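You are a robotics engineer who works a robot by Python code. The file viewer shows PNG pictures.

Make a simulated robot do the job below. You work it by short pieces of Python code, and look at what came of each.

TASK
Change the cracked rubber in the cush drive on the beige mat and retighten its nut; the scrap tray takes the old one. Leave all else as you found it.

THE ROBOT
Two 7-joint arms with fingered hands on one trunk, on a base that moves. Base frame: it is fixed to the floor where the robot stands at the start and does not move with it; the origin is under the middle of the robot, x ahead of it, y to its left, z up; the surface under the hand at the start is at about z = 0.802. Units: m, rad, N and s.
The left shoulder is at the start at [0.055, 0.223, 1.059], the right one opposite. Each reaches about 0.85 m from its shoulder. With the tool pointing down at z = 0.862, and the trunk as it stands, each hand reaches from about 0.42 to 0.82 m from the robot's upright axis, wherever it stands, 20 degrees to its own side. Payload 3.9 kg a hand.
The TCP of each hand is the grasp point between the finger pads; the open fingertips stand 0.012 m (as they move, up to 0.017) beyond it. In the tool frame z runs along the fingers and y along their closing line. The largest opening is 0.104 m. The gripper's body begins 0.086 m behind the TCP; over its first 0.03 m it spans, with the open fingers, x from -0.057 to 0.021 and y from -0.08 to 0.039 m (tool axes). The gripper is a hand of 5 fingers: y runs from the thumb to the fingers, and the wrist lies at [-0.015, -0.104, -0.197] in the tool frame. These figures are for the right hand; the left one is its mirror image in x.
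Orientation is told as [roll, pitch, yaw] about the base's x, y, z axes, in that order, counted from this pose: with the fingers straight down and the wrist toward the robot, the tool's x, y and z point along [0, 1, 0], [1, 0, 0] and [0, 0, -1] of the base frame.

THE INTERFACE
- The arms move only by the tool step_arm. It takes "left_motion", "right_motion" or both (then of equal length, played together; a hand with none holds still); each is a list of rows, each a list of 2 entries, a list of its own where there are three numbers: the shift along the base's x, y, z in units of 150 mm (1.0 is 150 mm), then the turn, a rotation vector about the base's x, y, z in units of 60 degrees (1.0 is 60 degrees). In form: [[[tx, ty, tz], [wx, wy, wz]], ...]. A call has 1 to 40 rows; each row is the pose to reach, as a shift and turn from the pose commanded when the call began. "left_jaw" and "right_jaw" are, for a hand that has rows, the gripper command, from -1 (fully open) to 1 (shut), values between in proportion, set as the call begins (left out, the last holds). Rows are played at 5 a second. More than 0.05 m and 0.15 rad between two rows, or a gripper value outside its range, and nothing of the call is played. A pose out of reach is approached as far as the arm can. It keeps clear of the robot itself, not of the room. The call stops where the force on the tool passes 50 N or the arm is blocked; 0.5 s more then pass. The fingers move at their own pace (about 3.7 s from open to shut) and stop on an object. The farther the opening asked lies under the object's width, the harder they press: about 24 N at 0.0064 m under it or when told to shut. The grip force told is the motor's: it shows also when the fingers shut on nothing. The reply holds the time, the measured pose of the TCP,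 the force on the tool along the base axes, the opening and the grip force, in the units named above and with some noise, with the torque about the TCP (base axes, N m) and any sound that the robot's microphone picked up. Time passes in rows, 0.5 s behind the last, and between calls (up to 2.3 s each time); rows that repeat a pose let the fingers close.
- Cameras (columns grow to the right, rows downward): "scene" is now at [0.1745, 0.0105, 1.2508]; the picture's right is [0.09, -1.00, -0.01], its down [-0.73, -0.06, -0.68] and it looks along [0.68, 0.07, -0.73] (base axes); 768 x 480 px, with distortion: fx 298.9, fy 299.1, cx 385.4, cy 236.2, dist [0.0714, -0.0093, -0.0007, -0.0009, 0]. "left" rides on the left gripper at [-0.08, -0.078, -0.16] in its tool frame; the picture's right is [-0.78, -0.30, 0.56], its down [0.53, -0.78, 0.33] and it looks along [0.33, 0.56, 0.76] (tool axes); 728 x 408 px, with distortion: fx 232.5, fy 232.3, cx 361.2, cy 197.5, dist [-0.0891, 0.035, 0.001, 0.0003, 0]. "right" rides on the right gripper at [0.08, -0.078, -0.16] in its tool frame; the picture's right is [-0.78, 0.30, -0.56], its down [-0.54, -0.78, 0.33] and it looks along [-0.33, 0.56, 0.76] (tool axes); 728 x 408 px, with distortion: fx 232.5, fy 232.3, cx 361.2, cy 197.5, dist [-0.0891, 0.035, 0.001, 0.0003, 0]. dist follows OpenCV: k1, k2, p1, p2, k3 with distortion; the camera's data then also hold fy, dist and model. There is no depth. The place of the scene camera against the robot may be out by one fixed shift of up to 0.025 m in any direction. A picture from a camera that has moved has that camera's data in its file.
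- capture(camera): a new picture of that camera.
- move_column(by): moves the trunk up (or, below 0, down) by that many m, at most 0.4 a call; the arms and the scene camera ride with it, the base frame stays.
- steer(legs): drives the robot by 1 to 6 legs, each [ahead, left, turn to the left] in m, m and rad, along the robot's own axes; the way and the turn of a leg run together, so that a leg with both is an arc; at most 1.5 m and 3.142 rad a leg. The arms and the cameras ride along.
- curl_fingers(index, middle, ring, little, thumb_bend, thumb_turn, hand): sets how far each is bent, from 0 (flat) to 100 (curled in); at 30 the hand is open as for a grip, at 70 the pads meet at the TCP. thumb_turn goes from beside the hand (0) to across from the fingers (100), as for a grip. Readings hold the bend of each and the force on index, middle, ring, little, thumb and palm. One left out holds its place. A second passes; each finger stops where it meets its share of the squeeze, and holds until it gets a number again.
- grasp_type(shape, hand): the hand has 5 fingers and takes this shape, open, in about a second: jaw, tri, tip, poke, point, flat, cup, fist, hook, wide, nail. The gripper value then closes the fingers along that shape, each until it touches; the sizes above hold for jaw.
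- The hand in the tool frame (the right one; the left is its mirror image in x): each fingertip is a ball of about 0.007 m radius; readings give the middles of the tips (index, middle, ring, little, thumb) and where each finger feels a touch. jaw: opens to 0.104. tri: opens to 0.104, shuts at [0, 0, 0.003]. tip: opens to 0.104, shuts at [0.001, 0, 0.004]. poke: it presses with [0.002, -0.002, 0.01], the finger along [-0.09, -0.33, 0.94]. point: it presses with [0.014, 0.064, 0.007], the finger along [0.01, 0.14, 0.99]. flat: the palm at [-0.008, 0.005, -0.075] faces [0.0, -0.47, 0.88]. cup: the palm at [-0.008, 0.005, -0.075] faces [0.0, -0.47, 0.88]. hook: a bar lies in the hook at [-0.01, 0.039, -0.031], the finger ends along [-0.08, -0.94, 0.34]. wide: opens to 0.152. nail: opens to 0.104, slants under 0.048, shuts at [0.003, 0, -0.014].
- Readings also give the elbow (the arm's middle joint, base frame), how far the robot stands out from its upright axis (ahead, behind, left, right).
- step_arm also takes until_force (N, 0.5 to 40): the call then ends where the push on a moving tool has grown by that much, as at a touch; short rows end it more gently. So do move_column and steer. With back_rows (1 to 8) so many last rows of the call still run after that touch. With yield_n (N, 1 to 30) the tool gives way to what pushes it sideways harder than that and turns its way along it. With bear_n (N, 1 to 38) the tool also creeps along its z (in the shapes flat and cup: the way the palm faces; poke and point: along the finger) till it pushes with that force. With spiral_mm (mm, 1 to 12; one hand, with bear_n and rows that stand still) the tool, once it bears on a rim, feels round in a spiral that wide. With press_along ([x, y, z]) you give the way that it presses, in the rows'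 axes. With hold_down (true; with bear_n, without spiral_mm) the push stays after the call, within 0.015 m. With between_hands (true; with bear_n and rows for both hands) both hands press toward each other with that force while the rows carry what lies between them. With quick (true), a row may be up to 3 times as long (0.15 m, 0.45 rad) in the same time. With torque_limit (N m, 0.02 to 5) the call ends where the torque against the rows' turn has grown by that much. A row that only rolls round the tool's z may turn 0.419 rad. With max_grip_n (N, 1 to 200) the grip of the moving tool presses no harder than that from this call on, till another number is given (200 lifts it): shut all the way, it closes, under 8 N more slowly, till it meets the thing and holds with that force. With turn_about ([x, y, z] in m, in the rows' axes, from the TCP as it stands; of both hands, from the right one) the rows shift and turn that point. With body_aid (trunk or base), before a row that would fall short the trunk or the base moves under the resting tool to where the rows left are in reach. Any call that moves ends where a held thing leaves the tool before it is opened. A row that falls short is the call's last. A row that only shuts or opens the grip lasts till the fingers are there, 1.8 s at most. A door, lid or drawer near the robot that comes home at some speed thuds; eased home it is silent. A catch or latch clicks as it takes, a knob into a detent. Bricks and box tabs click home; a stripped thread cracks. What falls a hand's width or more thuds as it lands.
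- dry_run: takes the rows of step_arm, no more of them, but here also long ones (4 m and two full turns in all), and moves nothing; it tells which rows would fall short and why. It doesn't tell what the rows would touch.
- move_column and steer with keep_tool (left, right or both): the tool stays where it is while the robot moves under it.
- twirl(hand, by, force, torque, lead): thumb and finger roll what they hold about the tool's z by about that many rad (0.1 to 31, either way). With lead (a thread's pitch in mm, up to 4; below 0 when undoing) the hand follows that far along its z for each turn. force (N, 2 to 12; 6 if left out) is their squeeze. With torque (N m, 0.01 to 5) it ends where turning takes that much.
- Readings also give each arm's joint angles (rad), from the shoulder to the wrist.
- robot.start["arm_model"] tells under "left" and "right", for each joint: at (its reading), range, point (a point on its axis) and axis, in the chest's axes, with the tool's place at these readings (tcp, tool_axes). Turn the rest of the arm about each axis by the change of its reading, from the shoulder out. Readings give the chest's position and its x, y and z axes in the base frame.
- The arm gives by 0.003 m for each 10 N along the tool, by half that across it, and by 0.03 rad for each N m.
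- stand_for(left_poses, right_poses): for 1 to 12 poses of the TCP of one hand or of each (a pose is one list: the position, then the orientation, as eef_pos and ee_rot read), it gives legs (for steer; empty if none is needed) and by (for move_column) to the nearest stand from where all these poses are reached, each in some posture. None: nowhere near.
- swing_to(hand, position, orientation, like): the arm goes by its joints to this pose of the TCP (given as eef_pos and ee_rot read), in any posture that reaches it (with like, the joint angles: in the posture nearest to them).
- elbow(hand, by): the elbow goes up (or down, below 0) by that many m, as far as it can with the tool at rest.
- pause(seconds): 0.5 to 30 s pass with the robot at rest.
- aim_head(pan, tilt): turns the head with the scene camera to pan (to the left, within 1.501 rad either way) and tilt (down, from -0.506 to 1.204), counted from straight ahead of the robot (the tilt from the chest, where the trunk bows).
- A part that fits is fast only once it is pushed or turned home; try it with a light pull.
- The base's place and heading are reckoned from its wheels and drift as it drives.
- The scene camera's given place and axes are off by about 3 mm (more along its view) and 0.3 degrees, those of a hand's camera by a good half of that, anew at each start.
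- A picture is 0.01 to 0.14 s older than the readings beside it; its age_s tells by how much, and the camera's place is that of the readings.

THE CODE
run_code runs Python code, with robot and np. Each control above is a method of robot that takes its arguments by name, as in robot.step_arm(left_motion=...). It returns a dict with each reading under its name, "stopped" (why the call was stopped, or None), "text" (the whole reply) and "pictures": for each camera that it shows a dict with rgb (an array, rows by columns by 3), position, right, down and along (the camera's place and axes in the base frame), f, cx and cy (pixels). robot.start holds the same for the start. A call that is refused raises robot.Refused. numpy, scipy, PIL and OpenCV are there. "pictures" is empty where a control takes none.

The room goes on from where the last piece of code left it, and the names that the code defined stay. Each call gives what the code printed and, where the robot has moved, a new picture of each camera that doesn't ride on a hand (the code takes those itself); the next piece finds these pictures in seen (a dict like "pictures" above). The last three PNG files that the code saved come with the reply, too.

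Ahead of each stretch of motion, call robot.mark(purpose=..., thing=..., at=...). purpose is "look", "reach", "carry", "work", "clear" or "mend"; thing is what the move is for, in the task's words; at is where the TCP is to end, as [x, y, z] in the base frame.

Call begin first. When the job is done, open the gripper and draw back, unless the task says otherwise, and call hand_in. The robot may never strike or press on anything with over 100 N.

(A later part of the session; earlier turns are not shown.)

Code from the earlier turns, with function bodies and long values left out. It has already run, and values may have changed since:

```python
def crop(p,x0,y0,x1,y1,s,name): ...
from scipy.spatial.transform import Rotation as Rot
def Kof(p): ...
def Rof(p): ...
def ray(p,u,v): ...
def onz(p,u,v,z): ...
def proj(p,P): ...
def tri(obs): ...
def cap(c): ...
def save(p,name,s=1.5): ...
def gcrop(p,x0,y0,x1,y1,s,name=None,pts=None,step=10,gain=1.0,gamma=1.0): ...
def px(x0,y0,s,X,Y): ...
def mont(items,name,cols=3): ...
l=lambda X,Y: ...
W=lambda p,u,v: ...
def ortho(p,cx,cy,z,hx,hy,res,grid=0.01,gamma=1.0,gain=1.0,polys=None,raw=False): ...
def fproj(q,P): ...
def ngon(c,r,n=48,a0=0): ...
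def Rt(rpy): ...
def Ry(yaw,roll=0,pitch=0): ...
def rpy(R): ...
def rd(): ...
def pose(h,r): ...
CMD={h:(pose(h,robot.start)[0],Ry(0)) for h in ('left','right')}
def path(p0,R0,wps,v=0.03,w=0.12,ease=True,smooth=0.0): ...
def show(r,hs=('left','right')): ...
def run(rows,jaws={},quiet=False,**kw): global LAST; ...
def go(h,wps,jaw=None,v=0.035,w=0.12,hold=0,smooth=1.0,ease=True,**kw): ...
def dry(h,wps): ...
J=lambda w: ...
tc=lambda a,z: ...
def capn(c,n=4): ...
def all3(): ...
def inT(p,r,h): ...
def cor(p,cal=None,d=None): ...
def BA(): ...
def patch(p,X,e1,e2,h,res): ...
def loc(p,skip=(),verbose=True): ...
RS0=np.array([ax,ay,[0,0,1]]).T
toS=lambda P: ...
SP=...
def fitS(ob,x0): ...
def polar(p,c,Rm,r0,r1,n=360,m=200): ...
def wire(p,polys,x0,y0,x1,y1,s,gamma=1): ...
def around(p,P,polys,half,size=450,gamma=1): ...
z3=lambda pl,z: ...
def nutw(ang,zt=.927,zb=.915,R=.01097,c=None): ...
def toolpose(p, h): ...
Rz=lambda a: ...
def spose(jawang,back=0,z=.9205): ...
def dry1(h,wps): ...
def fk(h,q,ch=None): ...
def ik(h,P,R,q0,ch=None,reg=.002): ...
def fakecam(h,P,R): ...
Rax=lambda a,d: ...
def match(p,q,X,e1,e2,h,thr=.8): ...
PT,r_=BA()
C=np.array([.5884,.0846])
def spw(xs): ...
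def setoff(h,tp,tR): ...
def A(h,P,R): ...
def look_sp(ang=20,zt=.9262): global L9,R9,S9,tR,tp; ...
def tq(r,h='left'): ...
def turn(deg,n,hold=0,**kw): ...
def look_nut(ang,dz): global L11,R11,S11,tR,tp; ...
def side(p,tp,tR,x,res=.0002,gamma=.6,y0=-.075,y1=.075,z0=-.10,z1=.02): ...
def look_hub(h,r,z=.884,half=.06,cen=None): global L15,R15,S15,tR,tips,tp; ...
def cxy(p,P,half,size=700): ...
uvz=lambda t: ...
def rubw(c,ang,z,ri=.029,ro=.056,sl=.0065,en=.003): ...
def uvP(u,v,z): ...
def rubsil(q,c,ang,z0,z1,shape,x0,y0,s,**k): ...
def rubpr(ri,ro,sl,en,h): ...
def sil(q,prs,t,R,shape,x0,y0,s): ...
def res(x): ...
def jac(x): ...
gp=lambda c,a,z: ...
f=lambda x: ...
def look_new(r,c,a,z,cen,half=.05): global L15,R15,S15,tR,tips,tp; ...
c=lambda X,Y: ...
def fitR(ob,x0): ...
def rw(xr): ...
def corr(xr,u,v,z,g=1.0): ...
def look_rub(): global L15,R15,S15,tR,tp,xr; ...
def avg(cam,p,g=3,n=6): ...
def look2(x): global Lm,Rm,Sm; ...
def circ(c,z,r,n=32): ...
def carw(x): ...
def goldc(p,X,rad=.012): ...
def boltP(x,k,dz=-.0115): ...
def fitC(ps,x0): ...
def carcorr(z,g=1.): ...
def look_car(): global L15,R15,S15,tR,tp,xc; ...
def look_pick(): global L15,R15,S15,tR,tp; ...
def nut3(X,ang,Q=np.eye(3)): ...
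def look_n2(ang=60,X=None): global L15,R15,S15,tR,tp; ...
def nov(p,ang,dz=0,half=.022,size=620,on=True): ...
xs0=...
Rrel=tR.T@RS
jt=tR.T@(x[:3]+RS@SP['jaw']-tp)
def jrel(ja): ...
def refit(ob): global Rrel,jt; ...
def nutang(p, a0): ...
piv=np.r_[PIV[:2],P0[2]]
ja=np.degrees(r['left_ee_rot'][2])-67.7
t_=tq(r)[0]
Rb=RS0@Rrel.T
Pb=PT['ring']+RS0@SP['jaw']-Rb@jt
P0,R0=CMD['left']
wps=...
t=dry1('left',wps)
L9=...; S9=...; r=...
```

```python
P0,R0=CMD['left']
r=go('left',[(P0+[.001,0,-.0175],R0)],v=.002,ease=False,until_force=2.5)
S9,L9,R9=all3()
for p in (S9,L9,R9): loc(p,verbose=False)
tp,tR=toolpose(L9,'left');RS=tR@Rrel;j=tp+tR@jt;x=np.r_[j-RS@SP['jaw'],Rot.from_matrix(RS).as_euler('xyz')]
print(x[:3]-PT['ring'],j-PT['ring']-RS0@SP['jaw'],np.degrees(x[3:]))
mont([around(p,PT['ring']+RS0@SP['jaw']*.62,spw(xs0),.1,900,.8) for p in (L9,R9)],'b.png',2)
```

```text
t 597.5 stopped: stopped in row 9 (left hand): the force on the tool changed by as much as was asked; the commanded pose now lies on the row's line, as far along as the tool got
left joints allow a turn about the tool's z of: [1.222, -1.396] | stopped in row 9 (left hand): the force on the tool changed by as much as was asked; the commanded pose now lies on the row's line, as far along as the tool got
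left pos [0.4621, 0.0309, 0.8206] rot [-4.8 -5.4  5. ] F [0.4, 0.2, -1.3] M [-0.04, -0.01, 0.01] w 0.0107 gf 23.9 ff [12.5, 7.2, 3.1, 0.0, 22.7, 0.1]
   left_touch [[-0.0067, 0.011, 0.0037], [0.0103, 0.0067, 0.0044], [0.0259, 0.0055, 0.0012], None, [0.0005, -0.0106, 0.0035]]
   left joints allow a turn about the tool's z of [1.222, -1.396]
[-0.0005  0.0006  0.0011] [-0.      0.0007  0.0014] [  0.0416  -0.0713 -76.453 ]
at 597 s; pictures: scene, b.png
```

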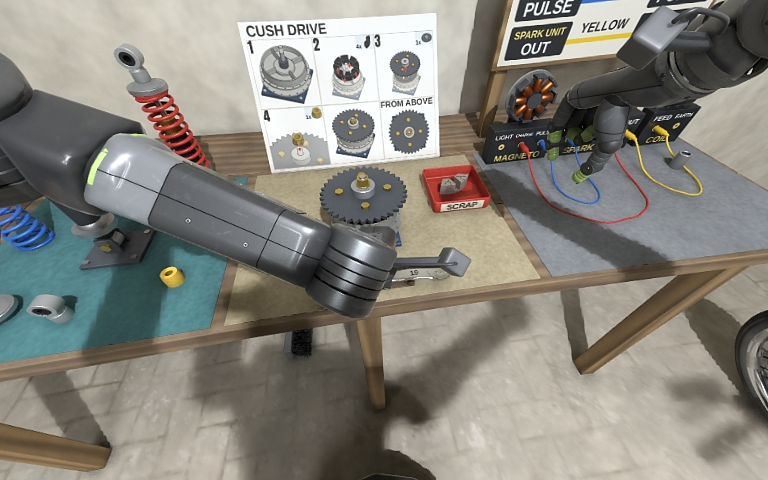

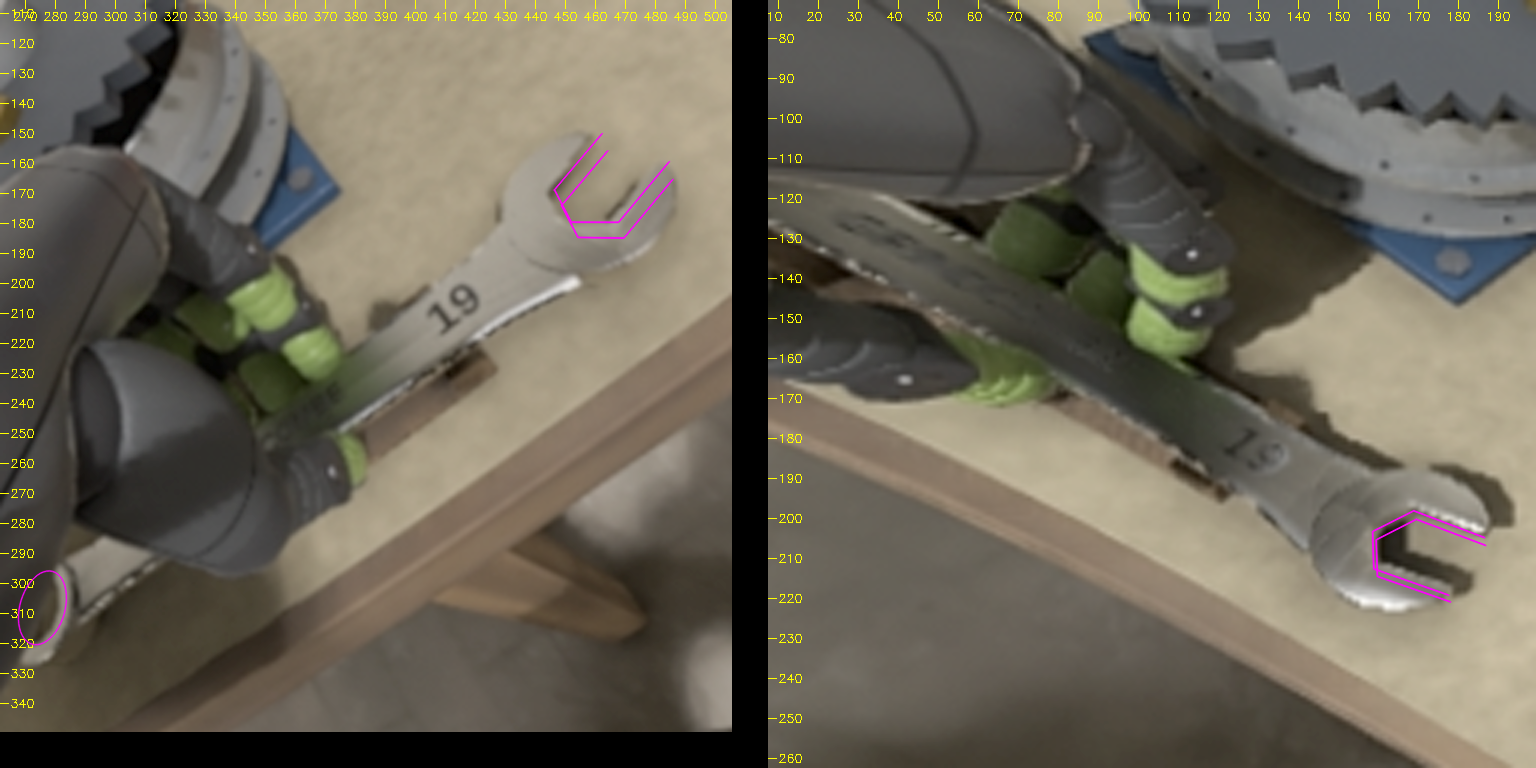

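```python
P0,R0=CMD['left'];PE=np.array([.45,.24,1.0])
wps=[(P0+[0,0,.014],R0),(P0+[-.008,-.002,.032],R0),(P0+[-.012,0,.065],R0),(P0+[-.025,.05,.13],Ry(0,-2,-2)),(PE,Ry(-20))]
t=dry1('left',wps);print(t)
robot.mark(purpose='clear',thing='spanner',at=list(map(float,PE)))
r=run({'left':[[[0,0,0],[0,0,0]]]},{'left':J(.036)})
if t.startswith('every') and max(r['left_finger forces'])<1 and r['left_width']>.03:
    r=go('left',wps,v=[.006,.012,.018,.026,.032])
S9,L9,R9=all3()
for p in (S9,L9,R9): loc(p,verbose=False)
mont([around(p,PT['ring']+RS0@SP['jaw']/2,spw(xs0),.135,900,.8) for p in (S9,R9)],'b.png',2)
mont([nov(p,-50.5,on=False,size=500) for p in (S9,L9,R9)]+[around(p,[.7135,-.093,.815],[],.075,500,.8) for p in (S9,R9)],'a.png',3)
xc=fitC([(S9,(1,2,3)),(L9,(0,1,2)),(R9,(0,2,3))],np.r_[C,.9115,0,0,np.radians(14.5)])
mont([robot.start['pictures']['scene']['rgb'],S9['rgb']],'c.png',1)
```

```text
every row is in reach
t 598.8 stopped: None
left joints allow a turn about the tool's z of: [1.222, -1.396]
left pos [0.4619, 0.031, 0.8205] rot [-4.8 -5.4  5. ] F [0.4, -0.6, -1.2] M [-0.04, -0.01, 0.0] w 0.0343 gf 0.0 ff [0.1, 0.1, 0.0, 0.0, 0.1, 0.0]
   left_mean force [0.21, -0.17, -0.34]
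   left joints allow a turn about the tool's z of [1.222, -1.396]
t 603.6 stopped: None
left joints allow a turn about the tool's z of: [3.316, -2.793]
left pos [0.4503, 0.2419, 0.9988] rot [ -0.1   0.2 -20.2] F [-1.0, 0.5, 0.0] M [0.02, -0.03, -0.01] w 0.0345 gf 0.2 ff [0.0, 0.0, 0.1, 0.1, 0.0, 0.1]
   left joints allow a turn about the tool's z of [3.316, -2.793]
[0.5888 0.0847 0.9115] [-0.067  -0.1717 12.626 ] [ 0.2 -0.1  0.  -0.2 -0.1 -0.1 -0.2  0.   0.2  0.1  0.   0.1  0.   0.  -0.1  0.1  0.   0.1]
at 604 s; pictures: scene, b.png, a.png, c.png
```

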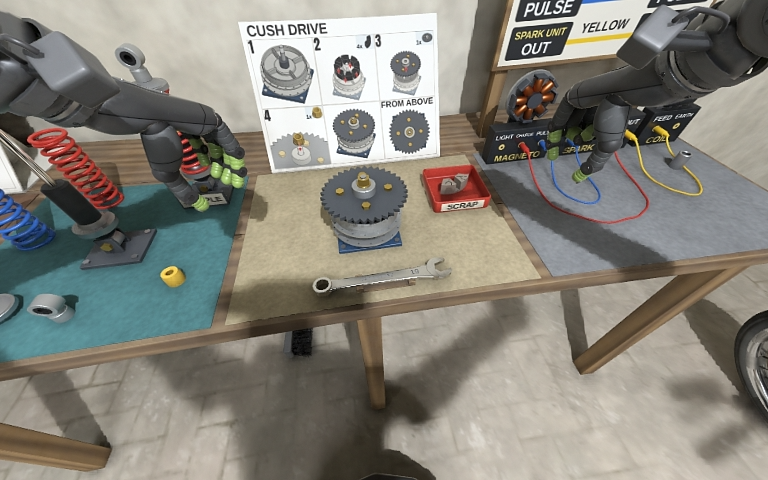

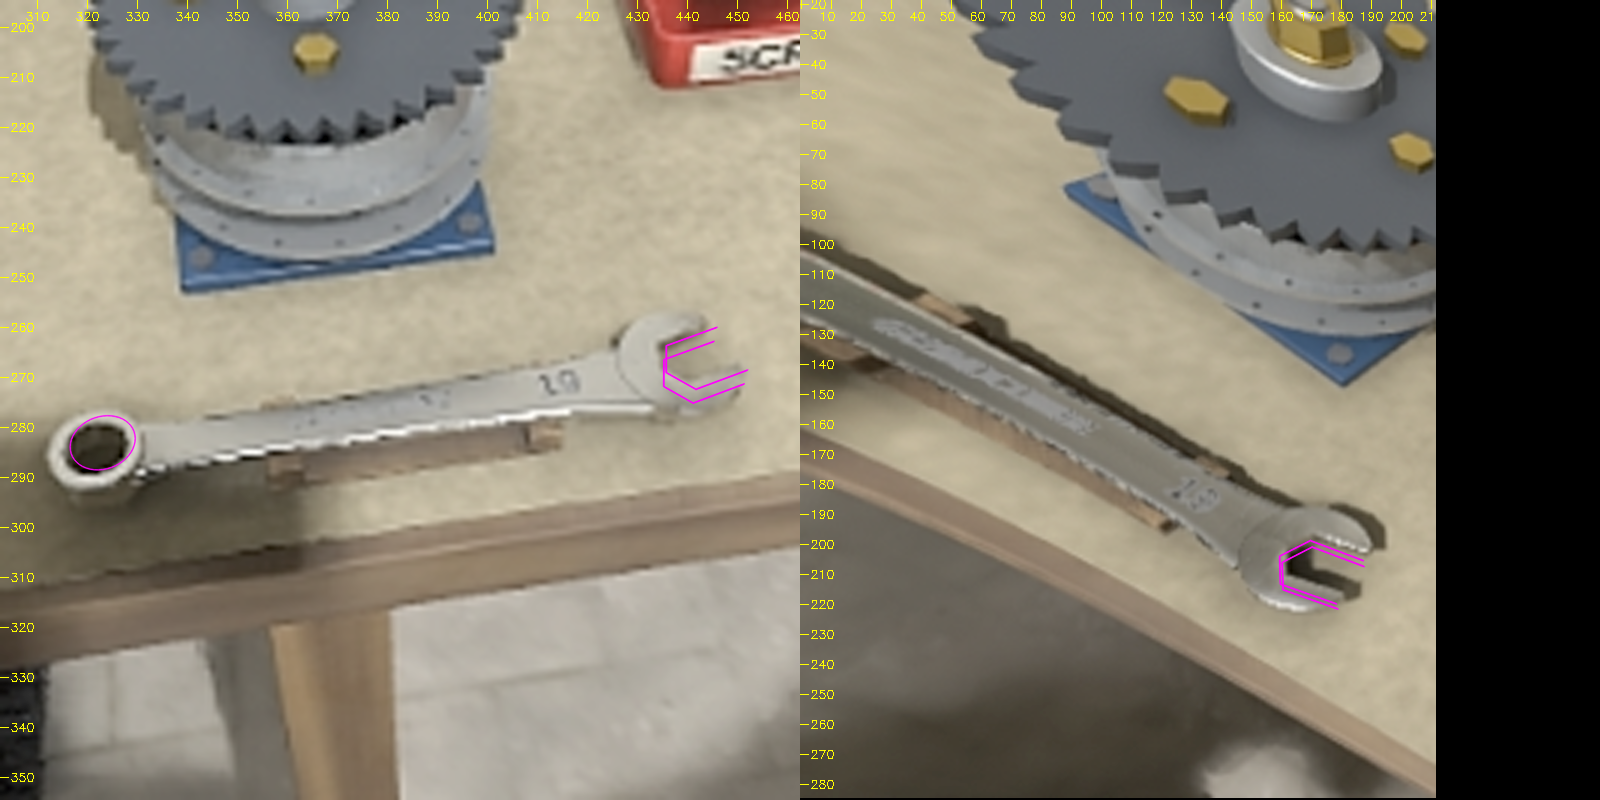

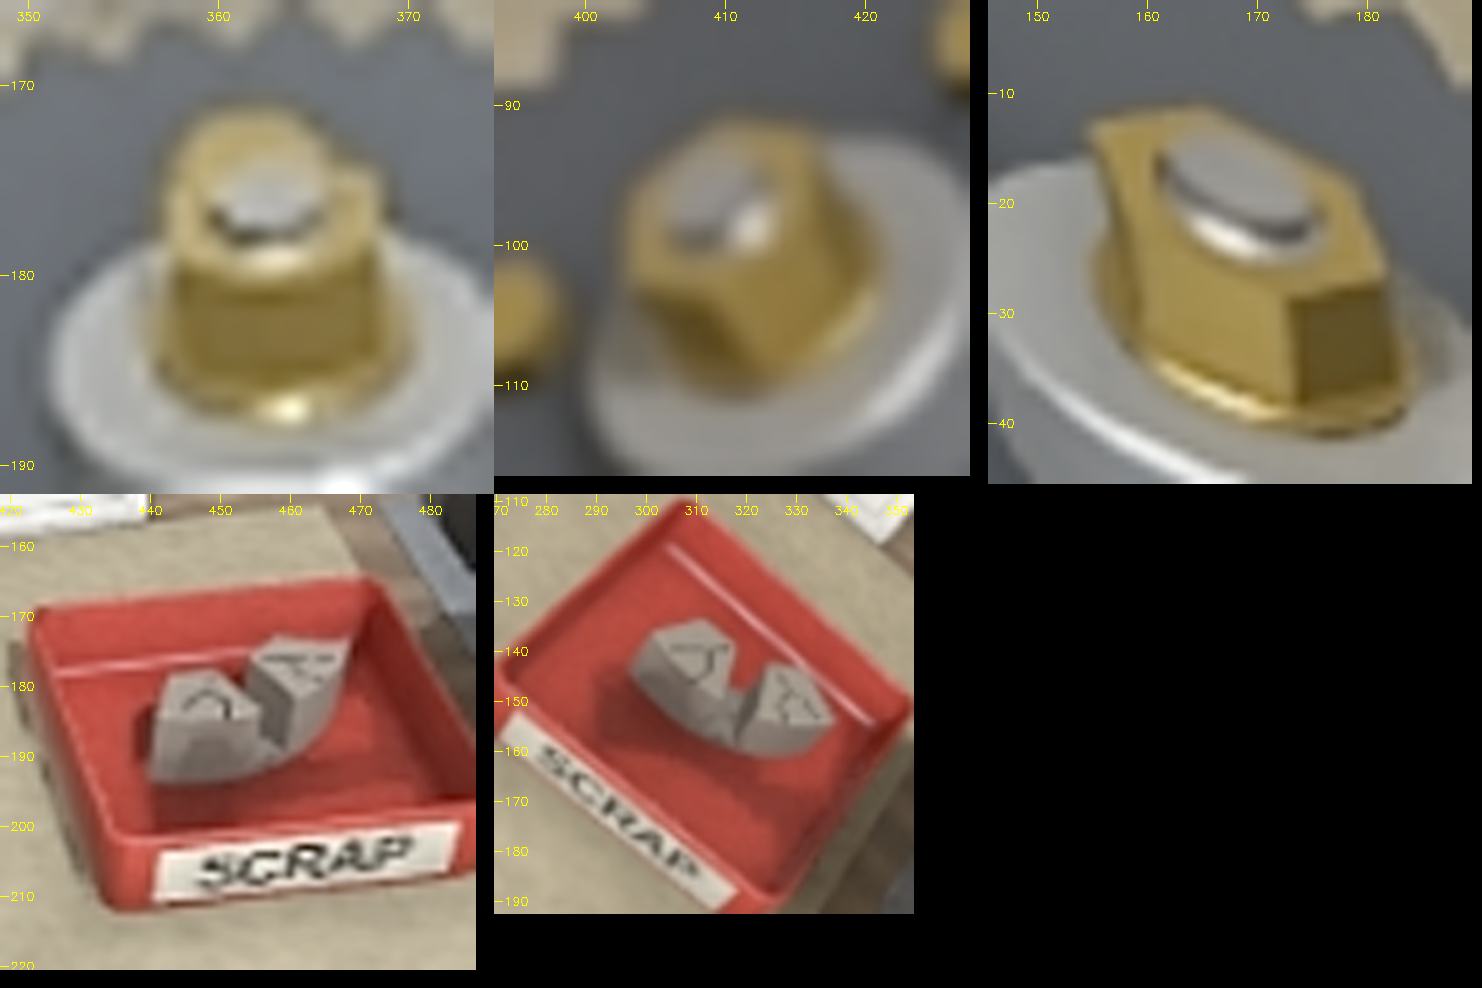

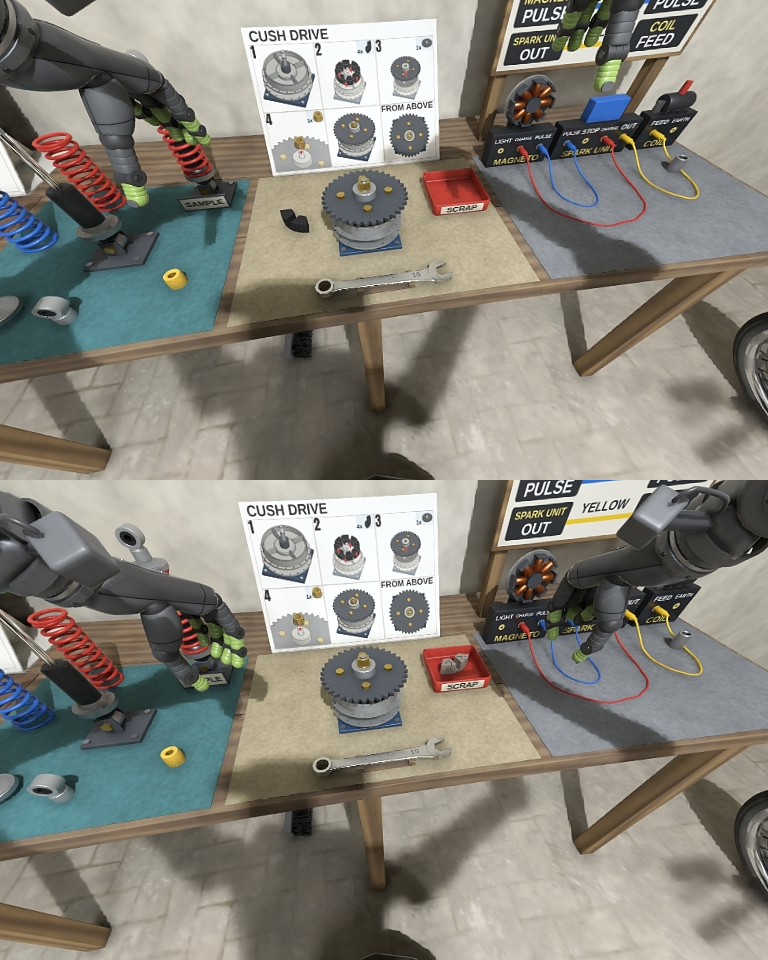

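```python
wl=[(CMD['left'][0]+[-.02,.02,.04],CMD['left'][1])];wr=[(CMD['right'][0]+[-.05,-.02,.04],CMD['right'][1])]
print(dry1('left',wl),dry1('right',wr))
robot.mark(purpose='clear',thing='cush drive',at=list(map(float,wl[0][0])))
r=run({'left':path(*CMD['left'],wl,.005),'right':path(*CMD['right'],wr,.007)},{'left':-1,'right':-1})
```

```text
every row is in reach every row is in reach
t 607.3 stopped: None
left joints allow a turn about the tool's z of: [3.142, -2.793] | right joints allow a turn about the tool's z of: [2.793, -0.349]
left pos [0.4326, 0.2586, 1.0395] rot [ -0.1   0.3 -20.3] F [0.2, 1.1, -1.0] M [0.02, -0.01, 0.0] w 0.0977 gf 0.0 ff [0.0, 0.1, 0.0, 0.0, 0.0, 0.0]
   left joints allow a turn about the tool's z of [3.142, -2.793]
right pos [0.4984, -0.226, 1.0321] rot [ 0.2  0.  20.2] F [0.1, -0.6, 0.1] M [-0.01, -0.03, 0.0] w 0.0926 gf 0.0 ff [0.0, 0.1, 0.1, 0.0, 0.0, 0.0]
   right joints allow a turn about the tool's z of [2.793, -0.349]
at 608 s; pictures: scene
```

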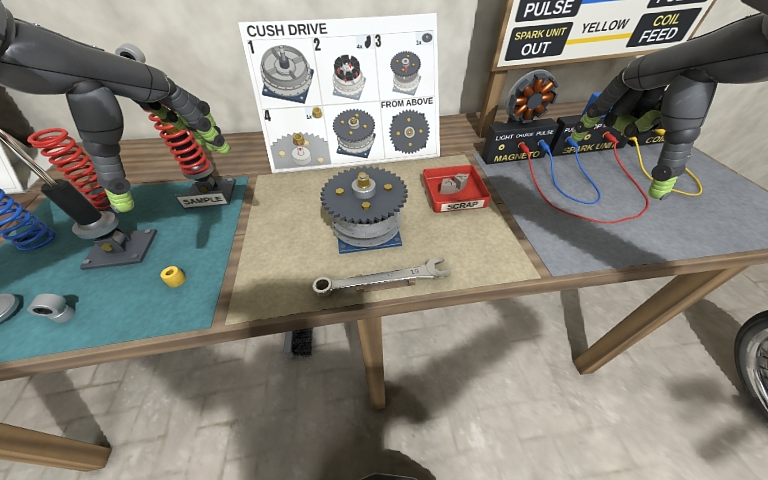

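Request:
hand_in()

```text
Handed in.
```

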